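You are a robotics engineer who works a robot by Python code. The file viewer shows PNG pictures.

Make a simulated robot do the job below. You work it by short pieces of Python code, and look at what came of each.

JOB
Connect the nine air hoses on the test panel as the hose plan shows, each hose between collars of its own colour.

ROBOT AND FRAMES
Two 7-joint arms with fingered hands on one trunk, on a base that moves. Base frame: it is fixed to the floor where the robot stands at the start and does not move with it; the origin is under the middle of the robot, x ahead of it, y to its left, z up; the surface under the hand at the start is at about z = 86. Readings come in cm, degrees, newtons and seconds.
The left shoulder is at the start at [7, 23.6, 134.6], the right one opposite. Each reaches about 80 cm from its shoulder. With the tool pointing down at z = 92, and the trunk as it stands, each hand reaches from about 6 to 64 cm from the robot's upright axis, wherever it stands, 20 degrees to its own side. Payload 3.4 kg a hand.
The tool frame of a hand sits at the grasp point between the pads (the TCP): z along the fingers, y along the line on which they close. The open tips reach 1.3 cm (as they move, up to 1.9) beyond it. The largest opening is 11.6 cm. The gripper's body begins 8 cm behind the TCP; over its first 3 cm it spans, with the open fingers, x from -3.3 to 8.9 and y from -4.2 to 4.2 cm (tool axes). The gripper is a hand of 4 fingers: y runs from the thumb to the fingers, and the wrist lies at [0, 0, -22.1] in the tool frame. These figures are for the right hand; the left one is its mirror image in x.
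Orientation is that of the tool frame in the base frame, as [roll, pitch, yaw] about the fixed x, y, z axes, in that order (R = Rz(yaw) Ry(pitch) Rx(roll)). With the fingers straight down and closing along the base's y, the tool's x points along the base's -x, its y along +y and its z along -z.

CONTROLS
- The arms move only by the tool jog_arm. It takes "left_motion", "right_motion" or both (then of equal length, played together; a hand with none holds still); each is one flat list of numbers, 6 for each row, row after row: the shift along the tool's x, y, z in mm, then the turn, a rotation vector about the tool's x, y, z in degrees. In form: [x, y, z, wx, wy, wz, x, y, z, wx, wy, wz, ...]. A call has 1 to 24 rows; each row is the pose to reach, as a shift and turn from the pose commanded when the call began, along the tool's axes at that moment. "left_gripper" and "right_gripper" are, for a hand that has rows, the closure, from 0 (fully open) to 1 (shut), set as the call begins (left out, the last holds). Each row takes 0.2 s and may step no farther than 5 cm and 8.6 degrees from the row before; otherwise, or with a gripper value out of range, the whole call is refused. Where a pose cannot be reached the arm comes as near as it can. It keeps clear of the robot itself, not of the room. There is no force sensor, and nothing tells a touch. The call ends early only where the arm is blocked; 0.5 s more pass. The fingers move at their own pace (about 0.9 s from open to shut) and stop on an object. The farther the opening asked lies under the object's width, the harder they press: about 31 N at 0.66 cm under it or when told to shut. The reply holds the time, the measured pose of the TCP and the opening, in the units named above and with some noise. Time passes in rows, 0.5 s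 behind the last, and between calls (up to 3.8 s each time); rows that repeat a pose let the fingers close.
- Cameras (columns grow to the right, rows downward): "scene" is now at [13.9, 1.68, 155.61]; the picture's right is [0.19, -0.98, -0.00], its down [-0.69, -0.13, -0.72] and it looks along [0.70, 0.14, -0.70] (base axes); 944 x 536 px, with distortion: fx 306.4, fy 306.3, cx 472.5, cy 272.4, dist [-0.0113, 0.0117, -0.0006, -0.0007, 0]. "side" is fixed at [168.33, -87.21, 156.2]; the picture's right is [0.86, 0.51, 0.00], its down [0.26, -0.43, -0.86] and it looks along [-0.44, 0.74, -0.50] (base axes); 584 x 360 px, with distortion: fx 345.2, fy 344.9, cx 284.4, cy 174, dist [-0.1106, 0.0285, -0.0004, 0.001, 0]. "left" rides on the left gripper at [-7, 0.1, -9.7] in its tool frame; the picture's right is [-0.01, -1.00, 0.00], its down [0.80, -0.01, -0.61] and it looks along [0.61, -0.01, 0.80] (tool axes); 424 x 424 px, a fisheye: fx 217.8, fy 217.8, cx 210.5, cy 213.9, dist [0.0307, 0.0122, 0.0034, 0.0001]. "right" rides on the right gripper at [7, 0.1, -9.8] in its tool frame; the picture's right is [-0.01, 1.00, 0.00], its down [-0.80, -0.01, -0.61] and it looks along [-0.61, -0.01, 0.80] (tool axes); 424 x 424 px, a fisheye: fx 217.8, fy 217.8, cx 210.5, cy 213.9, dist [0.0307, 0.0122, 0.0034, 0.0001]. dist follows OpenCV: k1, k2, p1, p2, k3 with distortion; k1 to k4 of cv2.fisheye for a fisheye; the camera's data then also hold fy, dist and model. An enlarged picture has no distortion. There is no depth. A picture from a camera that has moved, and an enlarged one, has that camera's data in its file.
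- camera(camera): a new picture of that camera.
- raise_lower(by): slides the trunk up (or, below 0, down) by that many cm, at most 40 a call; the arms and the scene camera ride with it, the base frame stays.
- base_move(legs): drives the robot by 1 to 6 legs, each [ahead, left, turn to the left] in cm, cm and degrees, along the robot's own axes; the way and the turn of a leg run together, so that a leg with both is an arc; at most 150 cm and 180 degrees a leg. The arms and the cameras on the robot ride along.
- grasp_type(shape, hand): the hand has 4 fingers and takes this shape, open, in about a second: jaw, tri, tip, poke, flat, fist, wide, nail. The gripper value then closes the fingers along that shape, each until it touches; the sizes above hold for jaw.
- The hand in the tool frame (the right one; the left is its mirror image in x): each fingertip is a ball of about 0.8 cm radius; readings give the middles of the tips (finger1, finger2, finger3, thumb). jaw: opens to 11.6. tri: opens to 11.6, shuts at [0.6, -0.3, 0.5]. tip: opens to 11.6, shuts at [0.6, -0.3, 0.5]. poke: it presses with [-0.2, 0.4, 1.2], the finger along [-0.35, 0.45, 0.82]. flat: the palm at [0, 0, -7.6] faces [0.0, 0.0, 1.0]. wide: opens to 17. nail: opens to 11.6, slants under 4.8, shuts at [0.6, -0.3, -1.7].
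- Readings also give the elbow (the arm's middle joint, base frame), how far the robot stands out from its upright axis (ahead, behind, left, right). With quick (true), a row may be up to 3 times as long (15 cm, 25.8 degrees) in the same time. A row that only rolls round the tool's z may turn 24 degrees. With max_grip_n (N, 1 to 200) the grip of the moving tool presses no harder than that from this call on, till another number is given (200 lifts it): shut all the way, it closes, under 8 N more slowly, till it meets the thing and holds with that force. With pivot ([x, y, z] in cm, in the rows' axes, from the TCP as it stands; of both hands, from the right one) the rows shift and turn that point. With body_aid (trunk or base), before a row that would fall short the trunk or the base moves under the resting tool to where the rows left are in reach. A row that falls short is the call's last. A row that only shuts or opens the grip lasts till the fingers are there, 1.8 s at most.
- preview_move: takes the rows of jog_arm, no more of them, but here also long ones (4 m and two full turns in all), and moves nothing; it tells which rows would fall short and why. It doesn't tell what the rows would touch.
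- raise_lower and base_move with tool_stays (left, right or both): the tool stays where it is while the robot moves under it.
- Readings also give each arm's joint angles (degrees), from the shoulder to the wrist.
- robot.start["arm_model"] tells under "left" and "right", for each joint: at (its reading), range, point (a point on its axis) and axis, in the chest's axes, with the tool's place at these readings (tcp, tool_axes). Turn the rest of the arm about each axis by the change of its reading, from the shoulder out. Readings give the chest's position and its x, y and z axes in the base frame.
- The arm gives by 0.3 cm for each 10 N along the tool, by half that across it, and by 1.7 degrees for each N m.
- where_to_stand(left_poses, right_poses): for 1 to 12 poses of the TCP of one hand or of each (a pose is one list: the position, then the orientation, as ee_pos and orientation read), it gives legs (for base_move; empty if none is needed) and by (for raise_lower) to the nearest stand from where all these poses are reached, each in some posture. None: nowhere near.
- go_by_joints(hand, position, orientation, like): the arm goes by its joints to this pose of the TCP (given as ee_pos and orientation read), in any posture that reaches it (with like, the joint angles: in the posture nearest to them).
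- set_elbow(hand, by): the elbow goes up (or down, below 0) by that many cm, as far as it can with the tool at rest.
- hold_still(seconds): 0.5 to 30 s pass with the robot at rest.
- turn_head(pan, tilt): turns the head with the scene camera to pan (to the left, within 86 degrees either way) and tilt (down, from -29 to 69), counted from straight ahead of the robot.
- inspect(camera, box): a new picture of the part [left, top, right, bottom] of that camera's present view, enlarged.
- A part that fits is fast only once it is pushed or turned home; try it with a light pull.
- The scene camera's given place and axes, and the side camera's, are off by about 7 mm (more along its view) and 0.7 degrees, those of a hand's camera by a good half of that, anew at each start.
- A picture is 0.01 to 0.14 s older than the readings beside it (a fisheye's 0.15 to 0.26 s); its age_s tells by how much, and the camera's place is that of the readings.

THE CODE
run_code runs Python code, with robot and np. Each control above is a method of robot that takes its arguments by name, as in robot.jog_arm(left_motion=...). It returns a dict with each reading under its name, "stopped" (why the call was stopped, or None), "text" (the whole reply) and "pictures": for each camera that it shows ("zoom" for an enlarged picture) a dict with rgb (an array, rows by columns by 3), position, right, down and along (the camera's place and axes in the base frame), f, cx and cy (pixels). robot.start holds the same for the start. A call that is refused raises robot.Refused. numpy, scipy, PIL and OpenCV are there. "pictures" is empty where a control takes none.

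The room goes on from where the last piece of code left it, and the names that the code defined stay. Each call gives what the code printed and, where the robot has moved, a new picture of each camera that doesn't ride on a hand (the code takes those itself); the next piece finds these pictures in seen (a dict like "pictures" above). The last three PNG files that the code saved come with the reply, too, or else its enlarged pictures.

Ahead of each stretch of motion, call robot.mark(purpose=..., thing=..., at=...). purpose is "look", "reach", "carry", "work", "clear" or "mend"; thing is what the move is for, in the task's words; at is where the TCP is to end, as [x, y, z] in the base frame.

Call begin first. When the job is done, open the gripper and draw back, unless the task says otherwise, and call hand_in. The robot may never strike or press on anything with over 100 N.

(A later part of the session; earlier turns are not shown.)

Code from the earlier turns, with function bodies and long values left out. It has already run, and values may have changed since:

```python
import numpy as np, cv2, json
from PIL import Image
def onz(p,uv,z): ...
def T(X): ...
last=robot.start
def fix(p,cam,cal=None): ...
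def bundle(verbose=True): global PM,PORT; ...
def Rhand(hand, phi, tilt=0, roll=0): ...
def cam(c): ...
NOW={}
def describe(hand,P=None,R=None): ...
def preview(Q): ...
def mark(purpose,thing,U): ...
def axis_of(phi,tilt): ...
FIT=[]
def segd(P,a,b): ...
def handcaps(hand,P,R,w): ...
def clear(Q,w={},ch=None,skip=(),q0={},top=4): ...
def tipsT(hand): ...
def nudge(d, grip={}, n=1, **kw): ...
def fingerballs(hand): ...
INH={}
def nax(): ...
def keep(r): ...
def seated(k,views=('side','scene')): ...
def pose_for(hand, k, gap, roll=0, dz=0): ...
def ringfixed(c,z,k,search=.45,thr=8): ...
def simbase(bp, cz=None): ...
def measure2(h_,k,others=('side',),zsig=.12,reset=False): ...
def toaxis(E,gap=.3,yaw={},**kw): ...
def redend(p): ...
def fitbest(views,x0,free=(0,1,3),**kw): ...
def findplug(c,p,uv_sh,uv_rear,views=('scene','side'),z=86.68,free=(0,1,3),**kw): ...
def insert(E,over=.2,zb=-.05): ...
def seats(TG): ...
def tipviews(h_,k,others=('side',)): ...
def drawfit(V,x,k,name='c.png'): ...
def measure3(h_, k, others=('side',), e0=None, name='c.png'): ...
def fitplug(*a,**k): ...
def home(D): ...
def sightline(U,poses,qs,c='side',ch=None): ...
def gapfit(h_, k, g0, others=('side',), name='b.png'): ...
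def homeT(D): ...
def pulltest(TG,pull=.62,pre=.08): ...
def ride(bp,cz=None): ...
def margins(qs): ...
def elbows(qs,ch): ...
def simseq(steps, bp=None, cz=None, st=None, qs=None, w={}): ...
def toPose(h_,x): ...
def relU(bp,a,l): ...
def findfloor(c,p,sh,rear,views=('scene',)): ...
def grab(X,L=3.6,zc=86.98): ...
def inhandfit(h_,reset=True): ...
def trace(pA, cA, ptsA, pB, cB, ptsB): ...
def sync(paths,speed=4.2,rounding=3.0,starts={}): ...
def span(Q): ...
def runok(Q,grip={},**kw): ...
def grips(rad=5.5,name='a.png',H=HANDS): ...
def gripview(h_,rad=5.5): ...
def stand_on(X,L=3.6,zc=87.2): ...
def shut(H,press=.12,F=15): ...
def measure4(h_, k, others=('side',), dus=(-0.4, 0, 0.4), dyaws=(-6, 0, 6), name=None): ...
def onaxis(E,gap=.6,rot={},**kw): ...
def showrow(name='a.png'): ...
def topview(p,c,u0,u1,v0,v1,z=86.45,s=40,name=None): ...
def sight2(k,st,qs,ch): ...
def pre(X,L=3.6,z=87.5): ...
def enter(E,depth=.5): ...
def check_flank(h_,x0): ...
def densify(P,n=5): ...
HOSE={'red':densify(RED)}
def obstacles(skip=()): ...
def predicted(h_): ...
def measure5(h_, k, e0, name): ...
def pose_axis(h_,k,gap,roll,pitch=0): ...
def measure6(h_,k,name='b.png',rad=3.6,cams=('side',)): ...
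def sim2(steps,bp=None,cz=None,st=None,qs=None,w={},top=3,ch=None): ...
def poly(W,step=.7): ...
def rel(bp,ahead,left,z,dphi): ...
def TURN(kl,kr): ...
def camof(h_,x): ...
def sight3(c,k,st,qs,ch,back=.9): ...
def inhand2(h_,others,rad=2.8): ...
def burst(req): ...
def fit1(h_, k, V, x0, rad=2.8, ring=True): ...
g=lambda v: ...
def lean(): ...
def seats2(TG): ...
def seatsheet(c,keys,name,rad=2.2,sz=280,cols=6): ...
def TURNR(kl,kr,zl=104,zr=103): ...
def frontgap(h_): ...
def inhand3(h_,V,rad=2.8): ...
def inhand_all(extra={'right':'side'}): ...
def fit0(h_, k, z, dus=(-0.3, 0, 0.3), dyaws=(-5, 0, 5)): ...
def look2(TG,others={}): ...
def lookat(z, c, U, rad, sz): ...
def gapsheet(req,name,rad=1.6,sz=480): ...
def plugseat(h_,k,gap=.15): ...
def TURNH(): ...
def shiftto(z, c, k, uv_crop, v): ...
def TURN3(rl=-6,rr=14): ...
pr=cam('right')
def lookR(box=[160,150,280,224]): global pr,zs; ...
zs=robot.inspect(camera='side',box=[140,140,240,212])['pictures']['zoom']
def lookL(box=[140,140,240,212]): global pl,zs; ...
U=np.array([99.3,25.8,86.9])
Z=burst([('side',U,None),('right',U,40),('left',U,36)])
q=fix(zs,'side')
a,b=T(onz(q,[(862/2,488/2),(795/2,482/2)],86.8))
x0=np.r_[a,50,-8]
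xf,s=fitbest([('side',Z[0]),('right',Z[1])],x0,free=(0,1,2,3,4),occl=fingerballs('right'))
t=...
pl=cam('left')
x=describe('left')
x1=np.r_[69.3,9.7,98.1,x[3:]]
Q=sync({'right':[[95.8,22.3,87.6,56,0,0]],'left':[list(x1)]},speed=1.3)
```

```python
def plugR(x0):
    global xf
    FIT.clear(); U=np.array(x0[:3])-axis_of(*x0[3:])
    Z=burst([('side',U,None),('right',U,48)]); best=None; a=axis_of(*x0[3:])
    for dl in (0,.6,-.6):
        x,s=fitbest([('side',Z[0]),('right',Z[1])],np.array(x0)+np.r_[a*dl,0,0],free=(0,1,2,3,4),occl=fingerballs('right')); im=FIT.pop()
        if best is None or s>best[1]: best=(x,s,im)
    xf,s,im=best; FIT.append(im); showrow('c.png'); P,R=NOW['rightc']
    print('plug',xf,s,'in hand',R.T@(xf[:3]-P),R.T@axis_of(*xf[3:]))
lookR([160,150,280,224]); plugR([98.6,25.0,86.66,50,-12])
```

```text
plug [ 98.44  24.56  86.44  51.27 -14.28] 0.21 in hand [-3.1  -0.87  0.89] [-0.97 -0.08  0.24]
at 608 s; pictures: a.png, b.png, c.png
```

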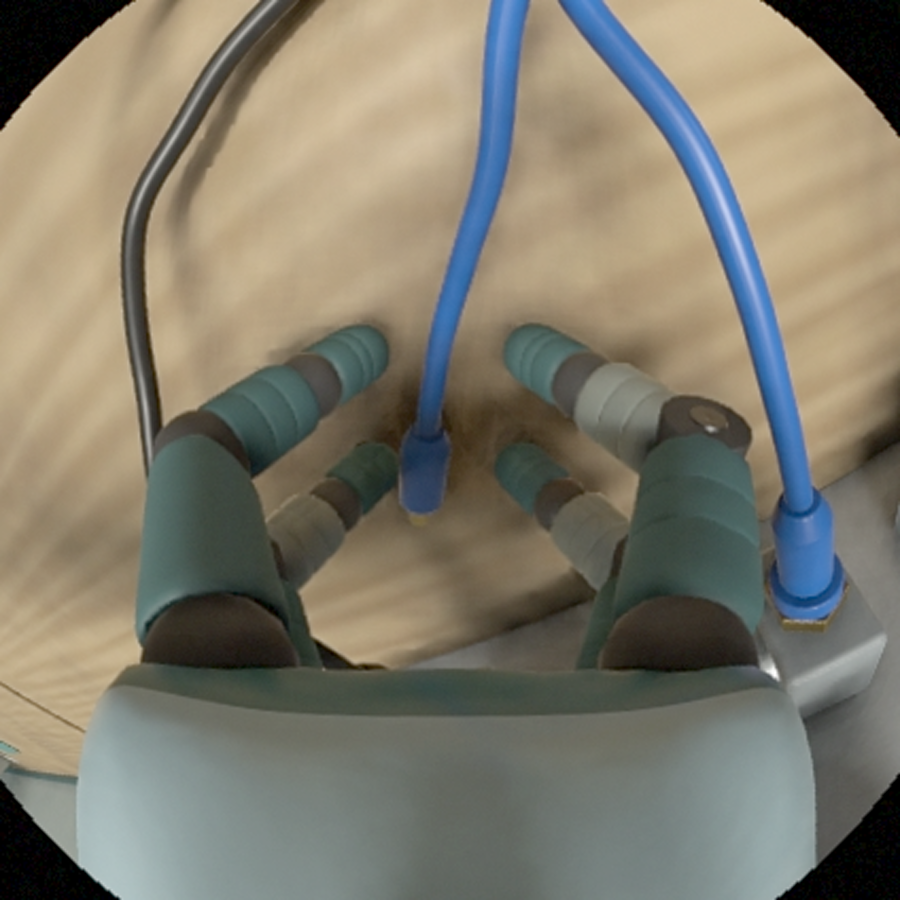

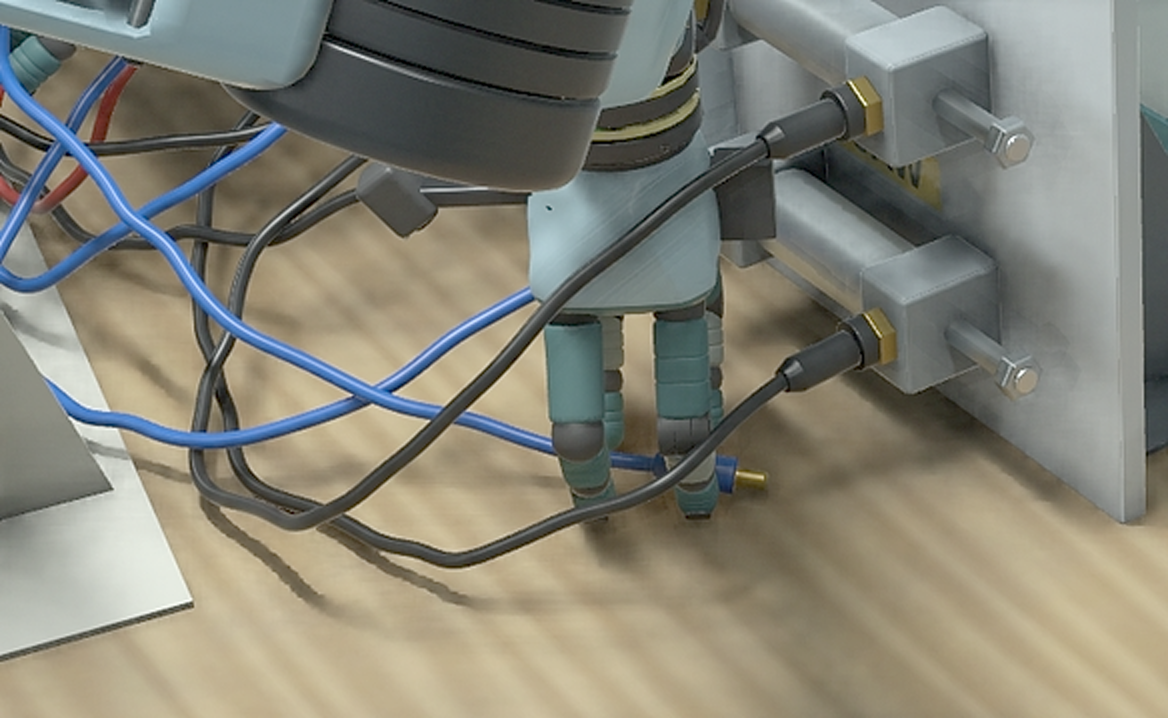

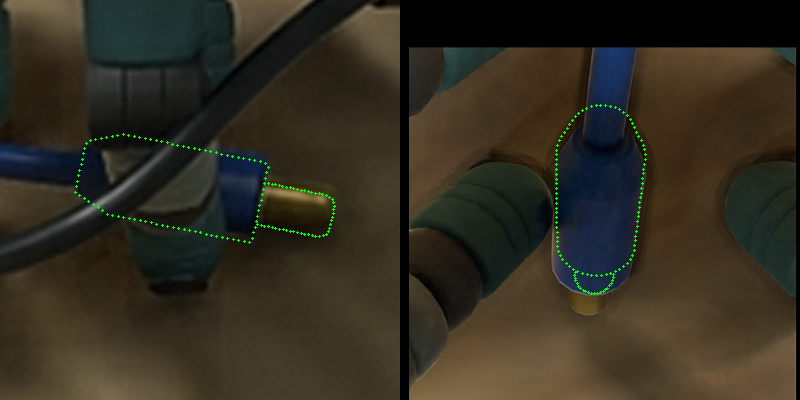

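```python
U=np.array([97.7,23.8,86.9]); Z=burst([('side',U,None),('right',U,48)]); P,R=NOW['rightc']; res=[]
for dz in (86.6,86.75,86.9):
  for dl in (0,.3):
    FIT.clear(); x0=np.r_[np.array([98.5,24.65,dz])+dl*axis_of(52,0),52,-9]
    x,s=fitplug([('right',Z[1])],x0,free=(0,1,3,4),occl=fingerballs('right'),sigmas=(.08,.04,.02),rad=2.8); res.append((s,x,FIT[-1])); print(x,s,R.T@(x[:3]-P))
s,x,im=max(res,key=lambda r:r[0]); FIT.clear()
xf,s=fitplug([('side',Z[0]),('right',Z[1])],x,free=(0,1,2,3,4),occl=fingerballs('right'),sigmas=(.04,.02),rad=2.8); showrow('c.png'); print(xf,s,R.T@(xf[:3]-P),R.T@axis_of(*xf[3:]))
```

```text
[98.67 24.79 86.6  49.42 -9.28] 0.34 [-3.41 -0.94  0.72]
[98.67 24.78 86.6  49.33 -9.5 ] 0.34 [-3.4  -0.94  0.72]
[ 98.57  24.67  86.75  49.93 -10.33] 0.34 [-3.26 -0.92  0.57]
[98.67 24.76 86.75 48.63 -3.07] 0.3 [-3.39 -0.95  0.57]
[ 98.51  24.57  86.9   49.51 -11.63] 0.37 [-3.14 -0.93  0.42]
[98.56 24.62 86.9  49.95 -1.21] 0.28 [-3.21 -0.94  0.42]
[ 98.52  24.57  86.89  49.44 -11.53] 0.23 [-3.15 -0.93  0.43] [-0.97 -0.11  0.19]
at 608 s; pictures: c.png
```

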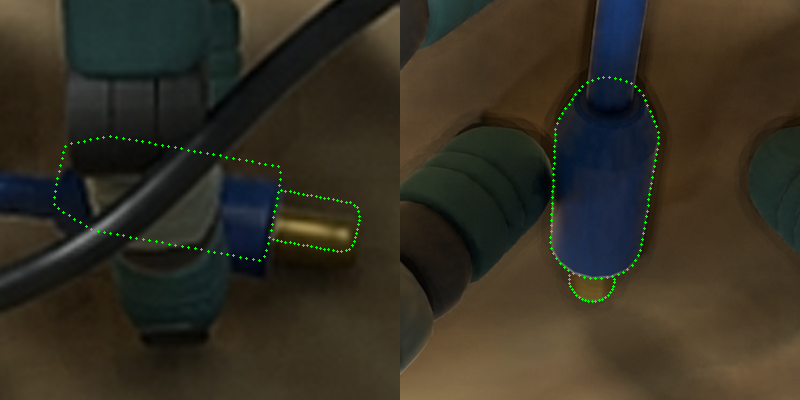

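```python
P,R=NOW['right']; d=R@[.2,-.3,0]; d[2]=.03
mark('mend','last blue hose, grip the fallen plug',P+d)
nudge({'right':[np.r_[d*.6,0,0,-2],np.r_[d,0,0,-4],np.r_[d,0,0,-4],np.r_[d,0,0,-4]]},grip={'right':1},max_grip_n=14)
print(describe('right'),last['right_fingertips'],last['right_width'],frontgap('right'))
z=robot.inspect(camera='right',box=[130,125,290,275])['pictures']['zoom']; Image.fromarray(cv2.resize(g(z),None,fx=2,fy=2,interpolation=cv2.INTER_CUBIC)).save('a.png')
z=robot.inspect(camera='side',box=[200,180,260,217])['pictures']['zoom']; Image.fromarray(g(z)).save('b.png')
```

```text
[96.25 22.04 87.45 51.94 -0.48 -0.13] [[1.88, 1.17, 0.52], [-1.82, 1.59, 0.54], [-1.96, -1.31, 0.48], [1.78, -0.68, 0.5]] 0.19 2.9000000000000004
at 610 s; pictures: scene, side, a.png, b.png
```

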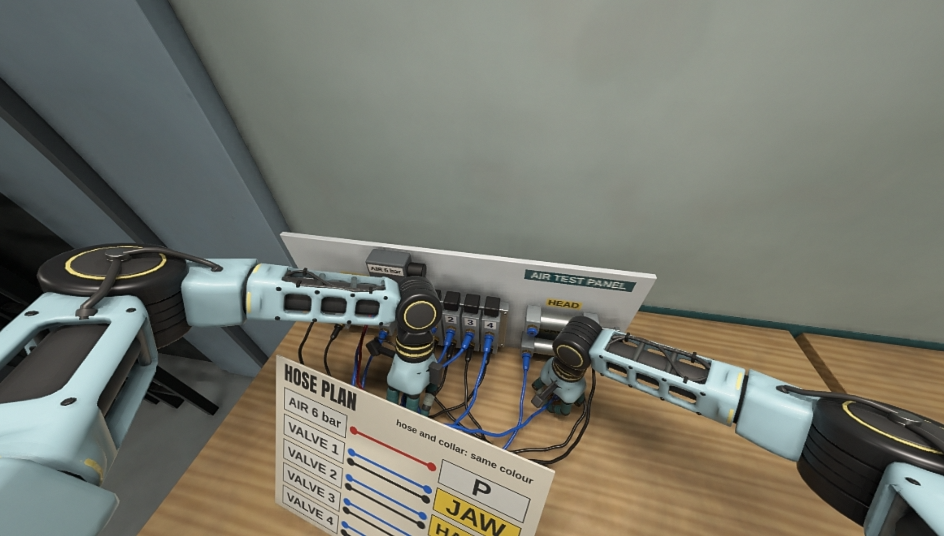

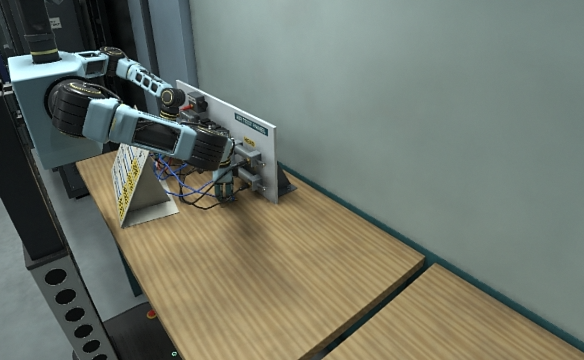

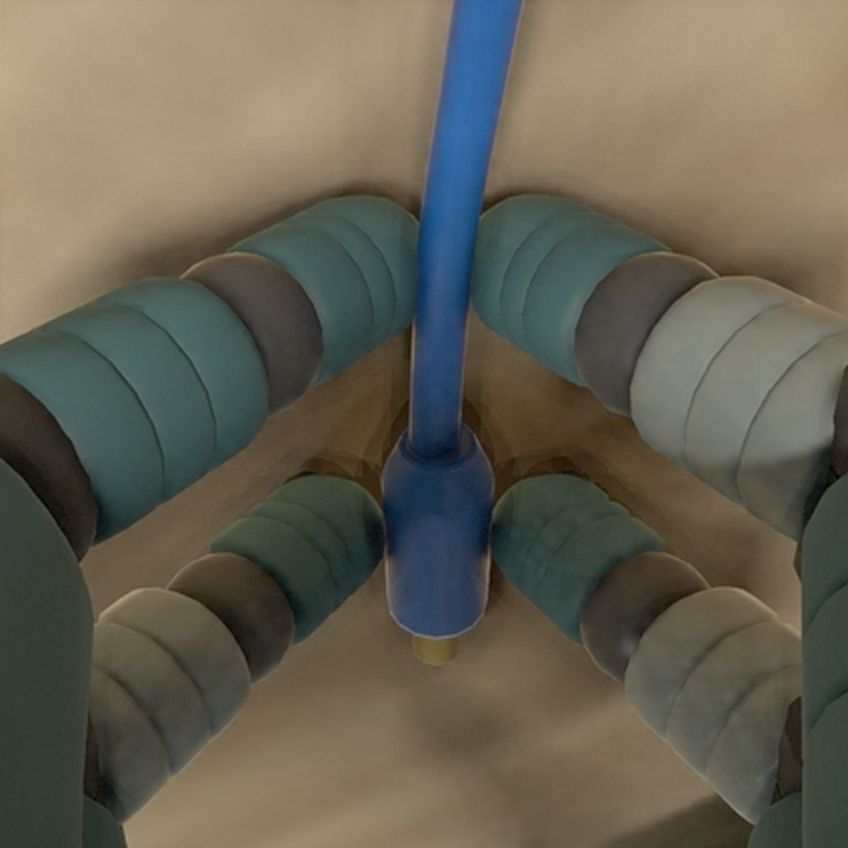

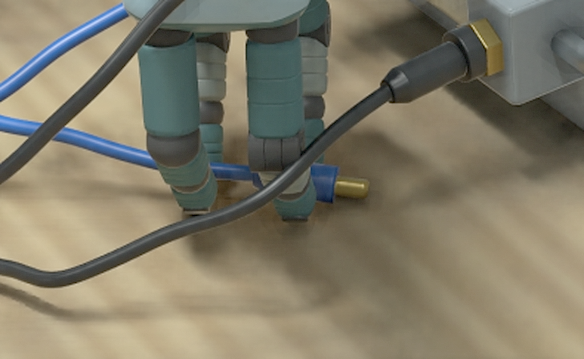

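```python
x=describe('left'); x1=np.r_[77.3,10.8,96.5,338,3,-20]
mark('mend','last blue hose, give its upper arc the slack back',x1)
Q=sync({'left':[[73.5,10.4,98,343,3,-22],list(x1)]},speed=2.6); clear(Q,{'left':.2},skip=('jk','hk','hk2','b4','b2'),top=2)
r=runok(Q); print(frontgap('right'))
```

```text
left/tip/k2 4.3@1; left/link/sign 4.7@0; left/tip/sign 4.9@0; left/palm/sign 5.0@0; both// 7.8@4 | n 5
{"left joints allow a turn about the tool's z of": [40.0, -320.0]}
None
left [ 76.94  10.85  96.4  339.36   3.01 -20.41] w 0.0 elb [ 51.74   8.42 128.  ] q [82.1, 27.2, -107.8, 99.8, 97.3, -80.4, -130.0]
right [96.06 21.85 87.36 51.94 -0.29 -0.17] w 0.01 elb [119.14   5.59 120.65] q [63.2, 27.9, -95.0, 83.8, 67.5, -70.8, 8.5]
base [ 85.19 -23.57  89.8 ] chest z 132.4 t 612.6
[[-1.9, 0.69, 0.58], [1.94, 0.74, 0.58], [1.94, -0.7, 0.56], [-1.87, -0.38, 0.66]] [[1.94, 0.82, 0.49], [-1.89, 1.27, 0.37], [-1.9, -1.07, 0.41], [1.75, -0.55, 0.46]]
2.34
at 613 s; pictures: scene, side
```

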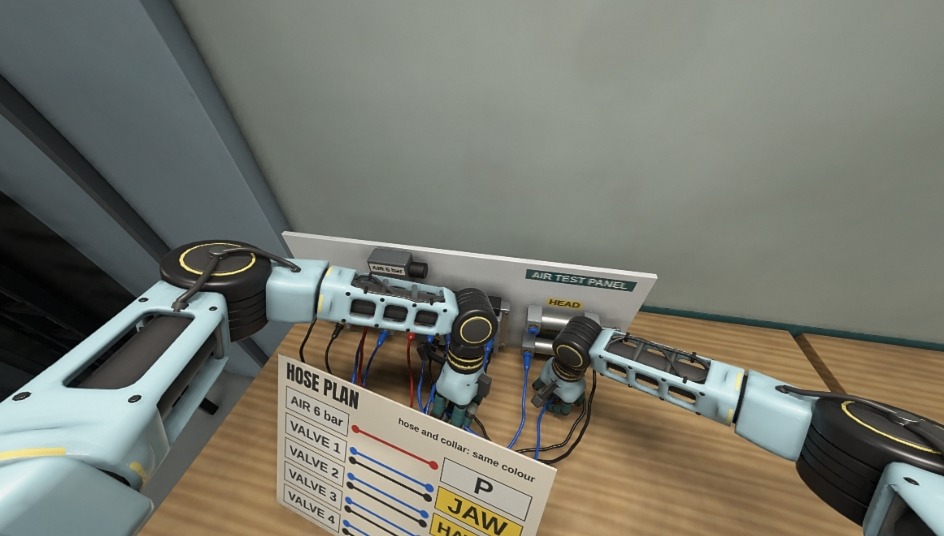

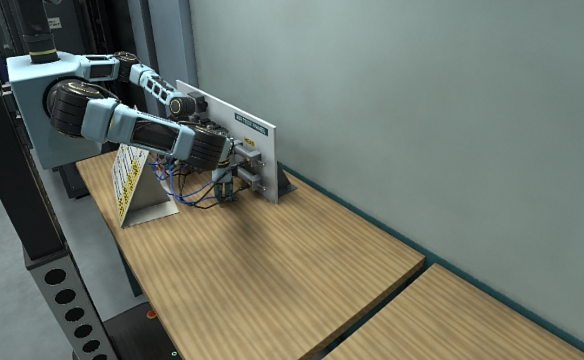

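```python
U=np.array([97.4,23.6,86.9]); Z=burst([('side',U,None),('right',U,48)]); P,R=NOW['rightc']; res=[]
for dz in (86.65,86.85):
  for dt in (-10,-4):
    FIT.clear(); x0=np.r_[P+R@[-3.5,.1,0],52,dt]; x0[2]=dz
    x,s=fitplug([('right',Z[1])],x0,free=(0,1,3,4),occl=fingerballs('right'),sigmas=(.08,.04,.02),rad=2.8); res.append((s,x)); print(x,s,R.T@(x[:3]-P))
s,x=max(res,key=lambda r:r[0]); FIT.clear()
xf,s=fitplug([('side',Z[0]),('right',Z[1])],x,free=(0,1,2,3,4),occl=fingerballs('right'),sigmas=(.04,.02),rad=2.8); showrow('c.png'); print(xf,s,R.T@(xf[:3]-P),R.T@axis_of(*xf[3:]))
lookR([140,140,280,226])
```

```text
[98.15 24.39 86.65 49.71 -7.88] 0.26 [-3.27 -0.01  0.68]
[98.17 24.47 86.65 51.35 -0.75] 0.22 [-3.35  0.02  0.68]
[98.3  24.63 86.85 54.46 -6.82] 0.13 [-3.55  0.02  0.48]
[98.03 24.23 86.85 50.19 -8.41] 0.24 [-3.07 -0.02  0.48]
[98.11 24.34 86.72 49.62 -8.52] 0.2 [-3.21 -0.02  0.61] [-0.99 -0.04  0.14]
at 613 s; pictures: c.png, a.png, b.png
```

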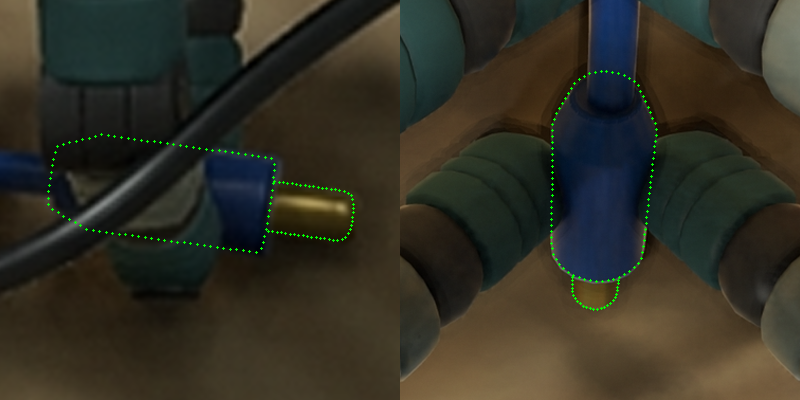

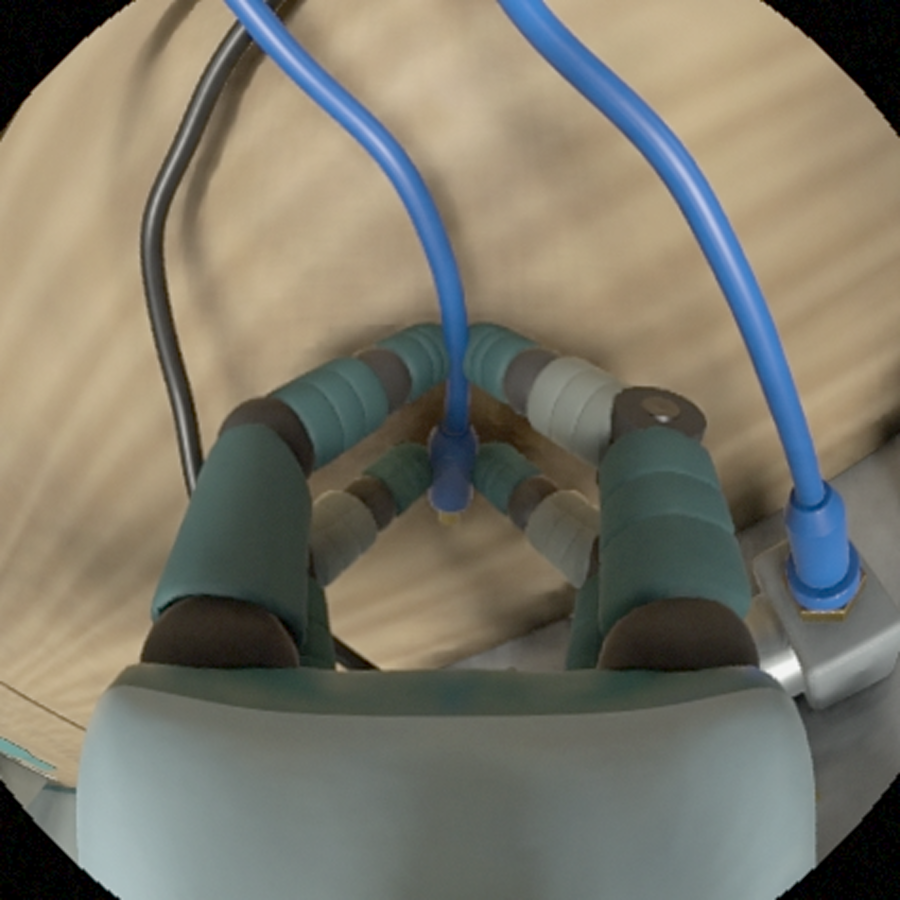

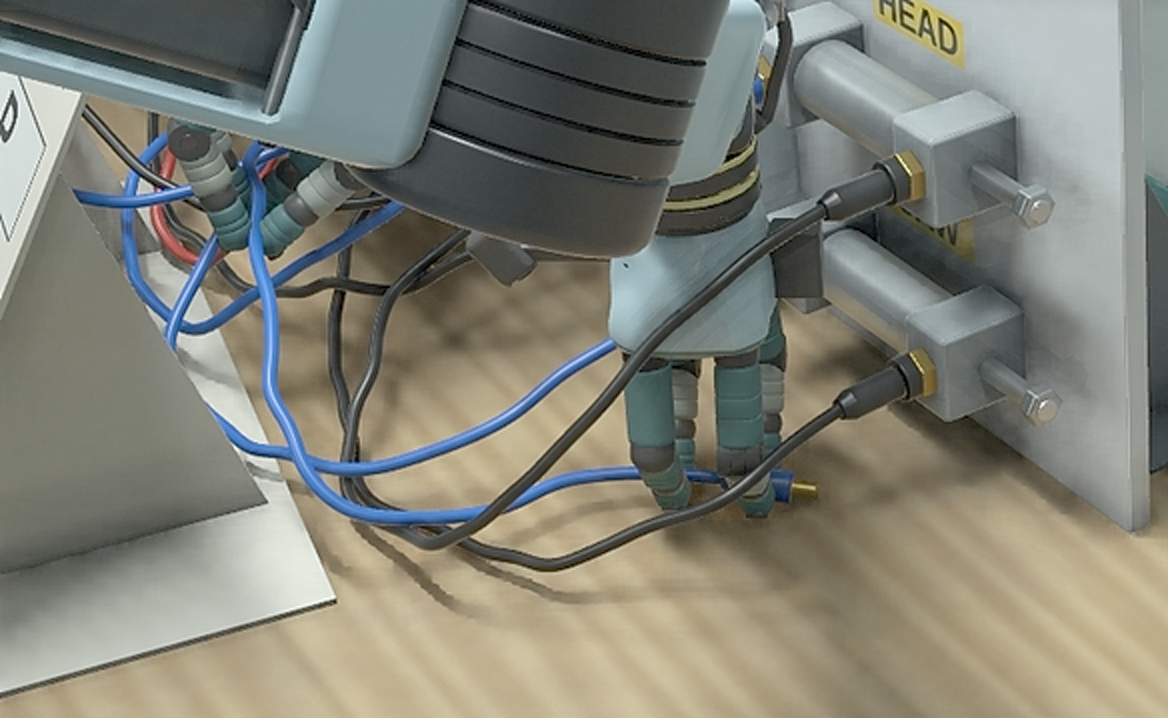

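```python
INH['right']=(np.array([-3.23,-.02,.64]),np.array([-.99,-.04,.135])/np.linalg.norm([-.99,-.04,.135]))
for k in ('b2','b4','hk2','k2'): HOSE.pop(k,None)
upL=-NOW['left'][1][:,2]; xl=describe('left')
for roll in (0,8,16):
  xr=pose_axis('right','HEADb',1.0,roll); print(xr)
  for XLr in ([75,21,105,75,0,0],[72,22,108,70,0,0]):
    W={'left':[list(np.r_[xl[:3]+upL*3,xl[3:]]),list(np.r_[xl[:3]+upL*9+[-1,0,0],xl[3]+15,2,-14]),[75,18,107,40+360,0,-5],XLr],
       'right':[[95.3,20.6,89,64,0,0],[95.1,19.8,95,82,2,0],[93,20.6,101.6,90,6,roll*.7],list(xr)]}
    st,qs,ch=sim2([W],w={'left':3.5,'right':1.1},top=3)
    for c in ('left','side'): print('   ',sight3(c,'HEADb',st,qs,ch,back=.6))
```

```text
[ 89.57  22.86 101.71  92.49   7.77   0.  ]
right/link/jk -0.9@0; right/tip/jk -0.5@1; right/link/hk -0.0@4; left/link/sign 4.2@4; left/tip/sign 4.4@4; both// 3.2@16 | n 17
    span max 23.5
    {'left': ([96, 34, -106, 103, 92, -77, -37], 'min 38@j6'), 'right': ([79, 25, -93, 98, 72, -82, -18], 'min 33@j6')} {'left': array([ 49.,   7., 134.]), 'right': array([118.,   9., 127.])}
    ('left', 'HEADb', array([-113.,   53.]), [('rlink', -1.1), ('llink', -0.9), ('rtip', -0.1), ('ltip', 0.8)])
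    ('side', 'HEADb', None, [('rlink', -0.6), ('rtip', -0.3), ('relbow', 2.5), ('caps', 2.8)])
right/link/jk -0.9@0; right/tip/jk -0.6@1; right/link/hk 0.0@4; left/link/sign 4.2@5; left/tip/sign 4.5@5; both// 6.5@16 | n 17
    span max 23.5
    {'left': ([99, 39, -104, 104, 95, -80, -47], 'min 35@j6'), 'right': ([79, 25, -93, 98, 72, -82, -18], 'min 33@j6')} {'left': array([ 46.,   6., 135.]), 'right': array([118.,   9., 127.])}
    ('left', 'HEADb', array([-117.,   39.]), [('llink', -0.8), ('rlink', -0.3), ('rtip', 0.3), ('ltip', 1.0)])
    ('side', 'HEADb', None, [('rlink', -0.6), ('rtip', -0.3), ('relbow', 2.5), ('caps', 2.8)])
[ 89.59  22.86 101.7   91.39   8.01   8.  ]
right/link/jk -0.9@0; right/tip/jk -0.5@1; right/link/hk -0.0@4; left/link/sign 4.2@4; left/tip/sign 4.4@4; both// 3.5@16 | n 17
    span max 23.5
    {'left': ([96, 34, -106, 103, 92, -77, -37], 'min 38@j6'), 'right': ([77, 31, -91, 101, 73, -75, -20], 'min 40@j6')} {'left': array([ 49.,   7., 134.]), 'right': array([120.,   7., 127.])}
    ('left', 'HEADb', array([-113.,   53.]), [('rlink', -1.0), ('llink', -0.9), ('rtip', -0.8), ('ltip', 0.8)])
    ('side', 'HEADb', None, [('rlink', -0.6), ('rtip', -0.1), ('relbow', 0.8), ('rupper', 2.3)])
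right/link/jk -0.9@0; right/tip/jk -0.6@1; right/link/hk 0.0@4; left/link/sign 4.2@5; left/tip/sign 4.5@5; both// 7.3@16 | n 17
    span max 23.5
    {'left': ([99, 39, -104, 104, 95, -80, -47], 'min 35@j6'), 'right': ([77, 31, -91, 101, 73, -75, -20], 'min 40@j6')} {'left': array([ 46.,   6., 135.]), 'right': array([120.,   7., 127.])}
    ('left', 'HEADb', array([-117.,   39.]), [('llink', -0.8), ('rlink', -0.3), ('rtip', -0.1), ('ltip', 1.0)])
    ('side', 'HEADb', None, [('rlink', -0.6), ('rtip', -0.1), ('relbow', 0.8), ('rupper', 2.3)])
[ 89.62  22.86 101.68  90.27   8.09  16.  ]
right/link/jk -0.9@0; right/tip/jk -0.5@1; right/link/hk -0.1@4; left/link/sign 4.2@4; left/tip/sign 4.4@4; both// 3.6@16 | n 17
    span max 23.5
    {'left': ([96, 34, -106, 103, 92, -77, -37], 'min 38@j6'), 'right': ([74, 36, -89, 104, 74, -67, -23], 'min 40@j4')} {'left': array([ 49.,   7., 134.]), 'right': array([123.,   6., 126.])}
    ('left', 'HEADb', array([-113.,   53.]), [('llink', -0.9), ('rlink', -0.4), ('rtip', -0.2), ('ltip', 0.8)])
    ('side', 'HEADb', None, [('relbow', -0.6), ('rlink', -0.6), ('rtip', 0.6), ('rupper', 0.9)])
right/link/jk -0.9@0; right/tip/jk -0.6@1; right/link/hk -0.0@5; left/link/sign 4.2@5; left/tip/sign 4.5@5; both// 7.6@16 | n 17
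    span max 23.5
    {'left': ([99, 39, -104, 104, 95, -80, -47], 'min 35@j6'), 'right': ([74, 36, -89, 104, 74, -67, -23], 'min 40@j4')} {'left': array([ 46.,   6., 135.]), 'right': array([123.,   6., 126.])}
    ('left', 'HEADb', array([-117.,   39.]), [('llink', -0.8), ('rlink', 0.0), ('rtip', 0.2), ('ltip', 1.0)])
    ('side', 'HEADb', None, [('relbow', -0.6), ('rlink', -0.6), ('rtip', 0.6), ('rupper', 0.9)])
at 613 s; pictures: none, as the robot has not moved
```

```python
rng=np.random.default_rng(0); O=obstacles(('HEADb',)); OP=np.vstack([v for k,v in O.items()]); OP=OP[(OP[:,0]>55)&(OP[:,0]<97)&(OP[:,2]>94)]
out=[]
for roll in (0,8):
  xr=pose_axis('right','HEADb',.5,roll); Rr=Rhand('right',*xr[3:]); CR=handcaps('right',xr[:3],Rr,.7); oR=xr[:3]+Rr@[7,0,-9.8]
  for i in range(1500):
    x=np.r_[rng.uniform(68,80),rng.uniform(17,27),rng.uniform(103,114),rng.uniform(-25,60),0,0]; Rl=Rhand('left',*x[3:]); CL=handcaps('left',x[:3],Rl,3.5)
    o,A=camof('left',x); m=9
    for U in (PORT['HEADb']-nax()*.6,PORT['HEADb']):
        d=A@(U-o); th=np.arctan2(np.hypot(*d[:2]),d[2]); px=218*th*(1+.0307*th**2)*d[:2]/np.hypot(*d[:2])
        L=np.linalg.norm(U-o); S=o+(U-o)*np.linspace(.12,1-.3/L,80)[:,None]
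        m=min(m,min(segd(S,a,b).min()-r for nm,a,b,r in CR+[c for c in CL if c[0] in('tip','link')]))
    if m<.45 or px[1]>105 or np.hypot(*px)>190: continue
    cl=min(segd(OP,a,b).min()-r for nm,a,b,r in CL); ch2=min(segd(a+np.linspace(0,1,5)[:,None]*(b-a),a2,b2).min()-r-r2 for nm,a,b,r in CL for n2,a2,b2,r2 in CR)
    if cl<2.5 or ch2<3.5: continue
    a1=(U-o)/L; a2=(U-oR)/np.linalg.norm(U-oR); out.append((round(m,2),roll,x[:4].round(1),px.round(),round(L,1),round(np.degrees(np.arccos(a1@a2))),round(cl,1),round(ch2,1)))
out.sort(key=lambda t:-t[0]); print(len(out))
for t in out[:16]: print(t)
```

```text
213
(np.float64(1.53), 8, array([ 71.3,  25.3, 110.4,  -1.6]), array([26., 61.]), np.float64(31.4), 71, np.float64(2.6), np.float64(11.4))
(np.float64(1.46), 0, array([ 69.7,  24.7, 112. ,  -0.7]), array([26., 59.]), np.float64(33.7), 66, np.float64(2.8), np.float64(12.1))
(np.float64(1.39), 8, array([ 70.2,  24.8, 110.6,   3.1]), array([17., 66.]), np.float64(32.5), 71, np.float64(2.9), np.float64(12.4))
(np.float64(1.32), 0, array([ 76.2,  25. , 110.1,   4.3]), array([19., 41.]), np.float64(27.5), 62, np.float64(2.8), np.float64(6.0))
(np.float64(1.31), 0, array([ 73.2,  24.6, 109.8,   2.6]), array([23., 57.]), np.float64(29.7), 64, np.float64(2.8), np.float64(8.7))
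(np.float64(1.31), 8, array([ 69.8,  23.9, 111.3,  -2.5]), array([36., 61.]), np.float64(33.3), 70, np.float64(3.1), np.float64(13.0))
(np.float64(1.3), 0, array([ 74.7,  24.7, 110.8,   4.1]), array([20., 45.]), np.float64(29.2), 62, np.float64(3.1), np.float64(7.2))
(np.float64(1.29), 8, array([ 73.5,  24.8, 112.3,   2.2]), array([21., 42.]), np.float64(31.0), 67, np.float64(3.0), np.float64(10.1))
(np.float64(1.28), 0, array([ 73.5,  24.8, 110.8,   6.4]), array([13., 51.]), np.float64(30.1), 63, np.float64(3.0), np.float64(8.3))
(np.float64(1.28), 0, array([ 70.3,  24.1, 113.2,   5.3]), array([16., 52.]), np.float64(34.1), 63, np.float64(3.1), np.float64(11.0))
(np.float64(1.27), 0, array([ 71.6,  25.2, 110.2,  10. ]), array([ 1., 62.]), np.float64(31.2), 65, np.float64(2.5), np.float64(10.2))
(np.float64(1.25), 0, array([ 70.7,  24. , 112. ,  -4.1]), array([38., 53.]), np.float64(33.0), 65, np.float64(3.8), np.float64(11.2))
(np.float64(1.21), 0, array([ 73.8,  24.5, 112.5,   8.5]), array([12., 41.]), np.float64(31.0), 61, np.float64(3.2), np.float64(7.5))
(np.float64(1.2), 0, array([ 70.5,  23.2, 111.7,  -1.2]), array([38., 57.]), np.float64(33.1), 64, np.float64(3.8), np.float64(11.2))
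(np.float64(1.19), 8, array([ 73.7,  24.9, 110.2,   8. ]), array([10., 53.]), np.float64(29.6), 67, np.float64(2.8), np.float64(8.8))
(np.float64(1.18), 0, array([ 75.1,  24.7, 110.9,   9.1]), array([11., 43.]), np.float64(29.0), 61, np.float64(3.0), np.float64(6.6))
at 613 s; pictures: none, as the robot has not moved
```

```python
xr=pose_axis('right','HEADb',.95,4); XLr=[75,24,110.8,2,0,0]
W={'left':[list(np.r_[xl[:3]+upL*3,xl[3:]]),list(np.r_[xl[:3]+upL*8+[-1,0,0],xl[3]+6,2,-14]),[75.5,19,109,355,0,-5],XLr],
   'right':[[95.3,20.6,89,64,0,0],[95.1,19.8,95,82,2,0],[93,20.6,101.6,90,6,3],list(xr)]}
st,qs,ch=sim2([W],w={'left':4,'right':1.1},top=8); print(sight3('left','HEADb',st,qs,ch,back=.6)); Q=sync(W,speed=3.6); print(preview(Q))
```

```text
right/link/jk -0.9@0; right/tip/jk -0.6@1; right/link/hk -0.0@4; right/link/jb 0.1@1; right/tip/hk 0.2@4; right/tip/jb 0.3@1; right/palm/hk 1.0@2; right/link/JAWb 1.3@2; left/link/sign 4.4@4; left/tip/sign 4.6@4; both// 8.0@0 | n 9
    span max 23.5
    {'left': ([98, 32, -99, 96, 97, -84, -115], 'min 30@j6'), 'right': ([78, 28, -92, 99, 72, -78, -19], 'min 36@j6')} {'left': array([ 49.,   8., 136.]), 'right': array([119.,   8., 127.])}
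('left', 'HEADb', array([25., 43.]), [('ltip', 0.6), ('rlink', 1.6), ('llink', 1.7), ('rtip', 1.9)])
every row is in reach
left fingertips at the last pose, as now bent (base frame): [[76.8, -3.5, 110.3], [80.4, -4.7, 110.3], [80.8, -3.3, 110.3], [77.1, -2.4, 110.3]]
right fingertips at the last pose, as now bent (base frame): [[90.6, -10.4, 101.1], [91.4, -6.8, 101.8], [93.7, -7.5, 101.6], [91.9, -10.8, 101.0]]
at 613 s; pictures: scene, side
```

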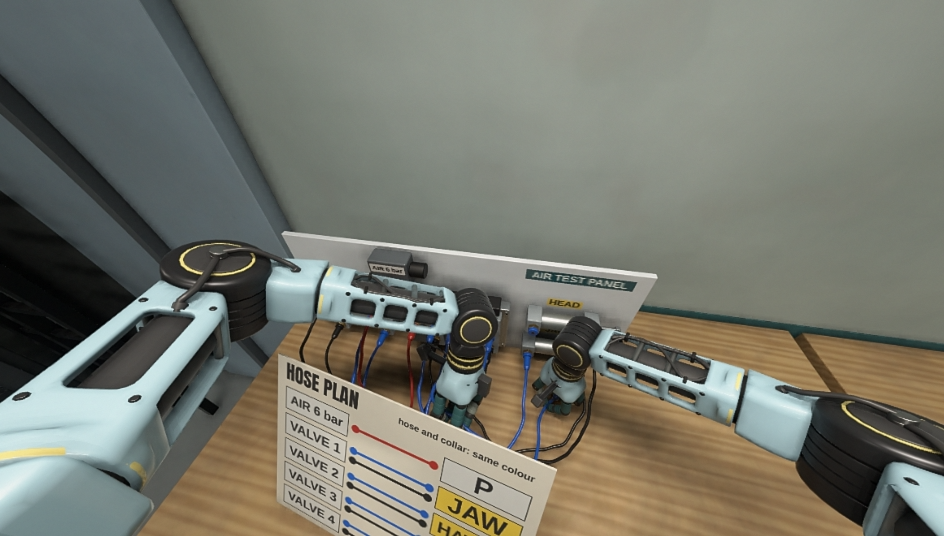

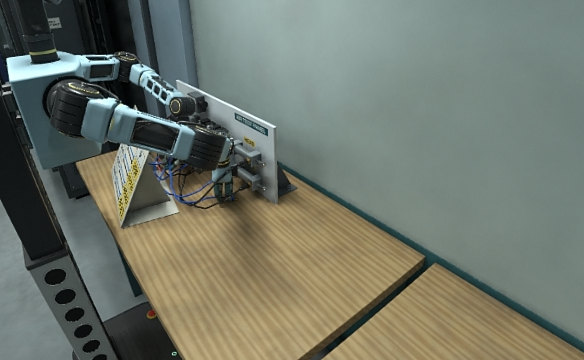

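```python
mark('clear','last blue hose, let go of its upper arc',xl[:3]+upL*4)
nudge({'left':[[0,0,0],[0,0,0],upL*.6,upL*2.2,upL*4]},grip={'left':.62}); print(describe('left'),last['left_width'],frontgap('right'))
lookL([130,130,280,222])
```

```text
[ 77.28  12.04 100.21 339.28   3.08 -20.41] 4.36 2.34
at 615 s; pictures: scene, side, a.png, b.png
```

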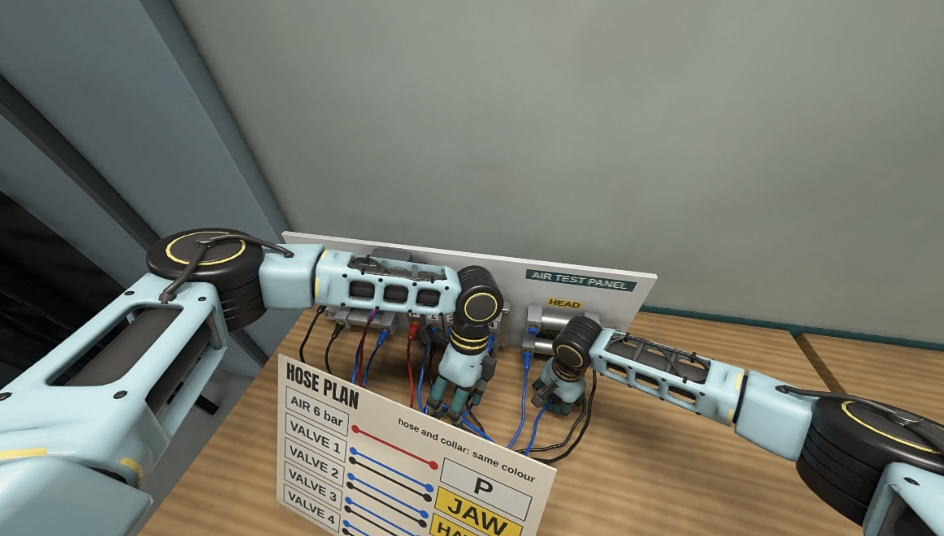

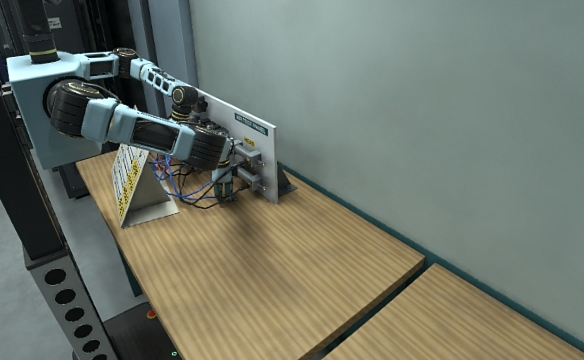

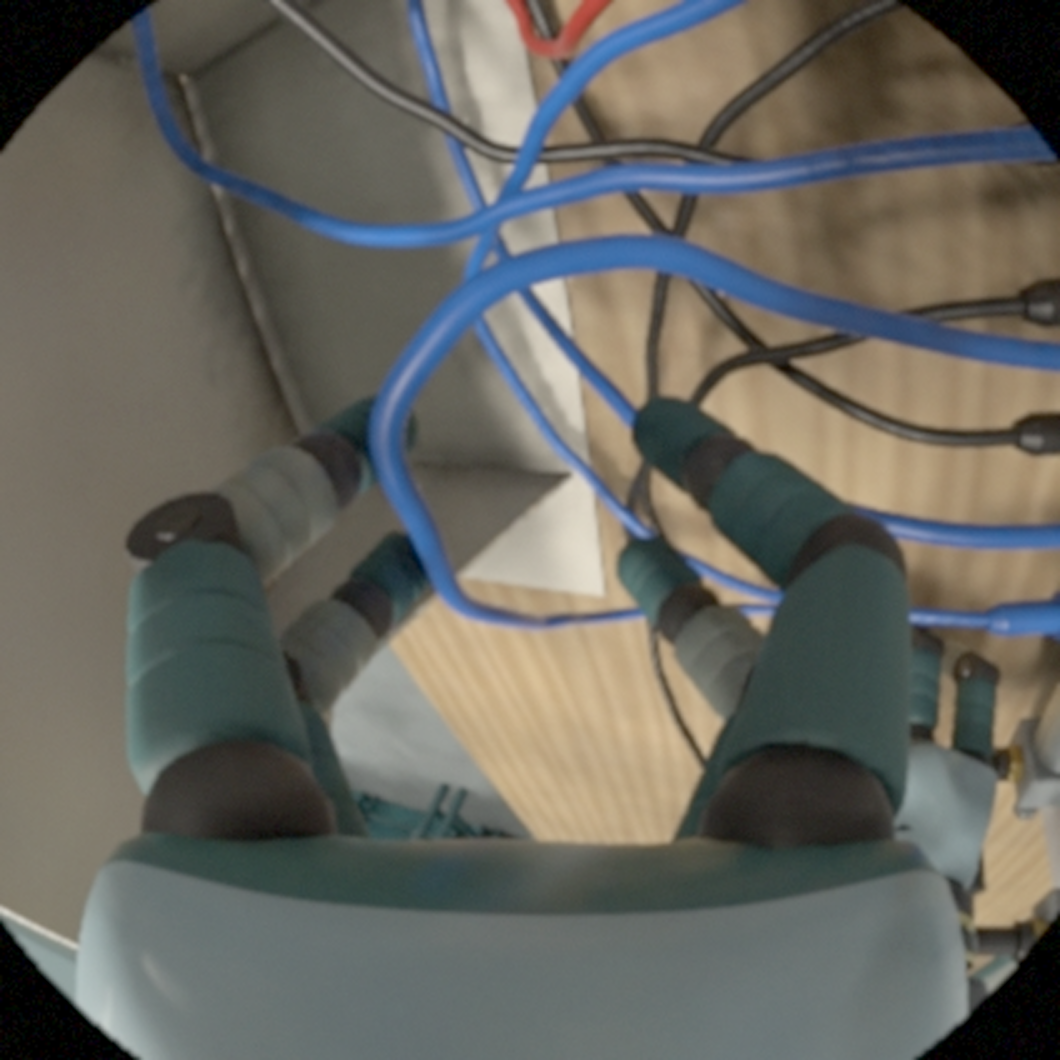

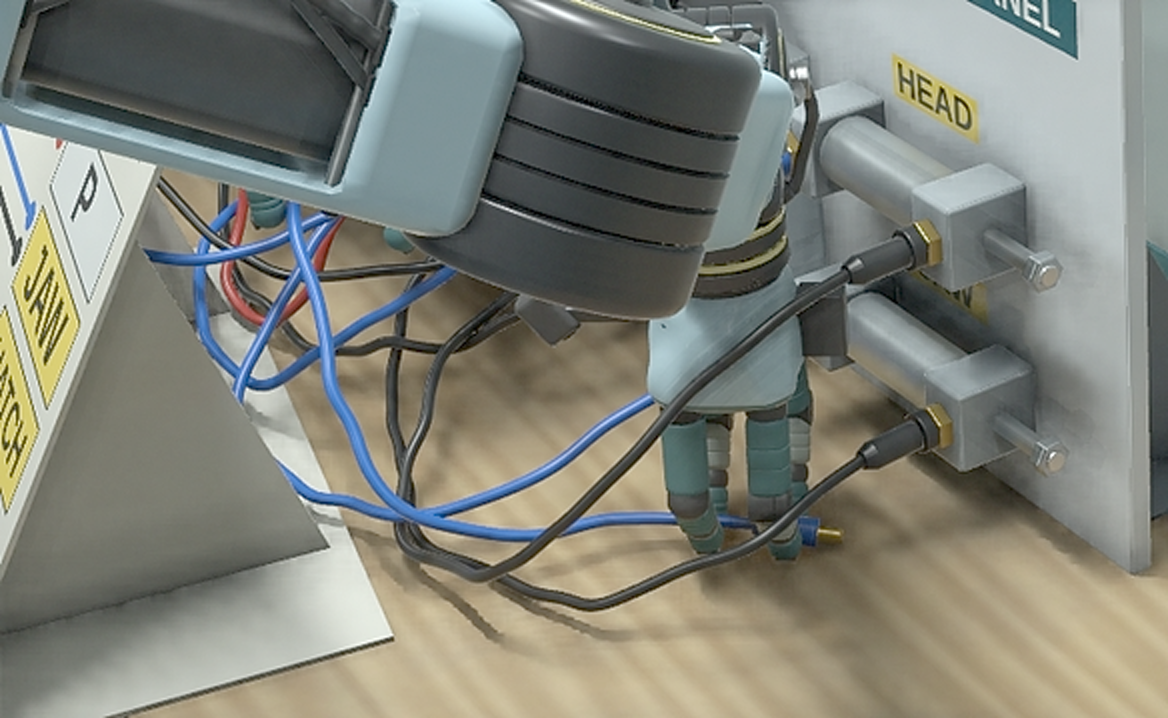

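```python
x=describe('left'); x1=x+[-.4,-2.2,-.5,0,0,0]
Q=sync({'left':[list(x1)]},speed=1.2); clear(Q,{'left':8.2},top=3)
mark('clear','last blue hose, let go of its upper arc',x1)
r=runok(Q,grip={'left':.3})
```

```text
left/link/sign 2.1@2; left/tip/sign 2.3@2; left/palm/sign 4.6@2; left/flange/sign 6.3@2; left/cam/sign 8.0@2; both// 7.6@1 | n 3
{"left joints allow a turn about the tool's z of": [40.0, -320.0]}
None
left [ 76.85   9.94  99.49 339.33   3.09 -20.47] w 8.13 elb [ 50.76   8.11 129.38] q [84.3, 29.4, -105.2, 104.8, 98.9, -83.4, -127.2]
right [96.06 21.86 87.36 51.93 -0.29 -0.18] w 0.01 elb [119.14   5.59 120.65] q [63.2, 27.9, -95.0, 83.8, 67.5, -70.8, 8.5]
base [ 85.19 -23.57  89.8 ] chest z 132.4 t 615.8
[[-1.91, 4.78, 0.47], [1.84, 4.9, 0.36], [1.94, -4.89, 0.5], [-1.86, -4.86, 0.46]] [[1.94, 0.82, 0.49], [-1.89, 1.27, 0.37], [-1.9, -1.07, 0.41], [1.75, -0.55, 0.46]]
at 616 s; pictures: scene, side
```

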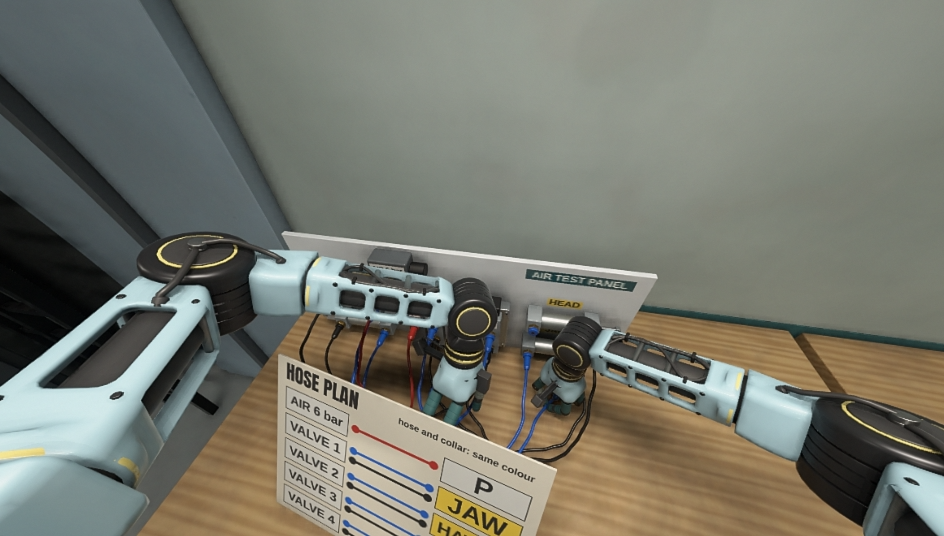

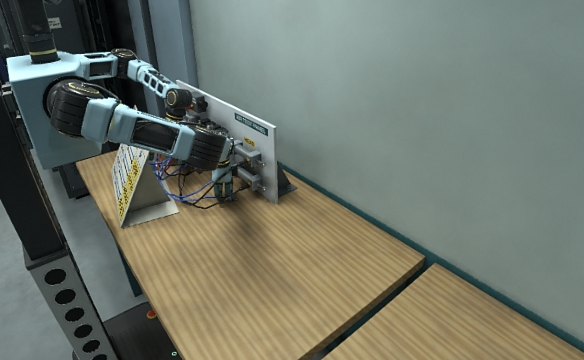

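```python
lookL([130,130,280,222]); print(frontgap('right'))
```

```text
2.34
at 616 s; pictures: a.png, b.png
```

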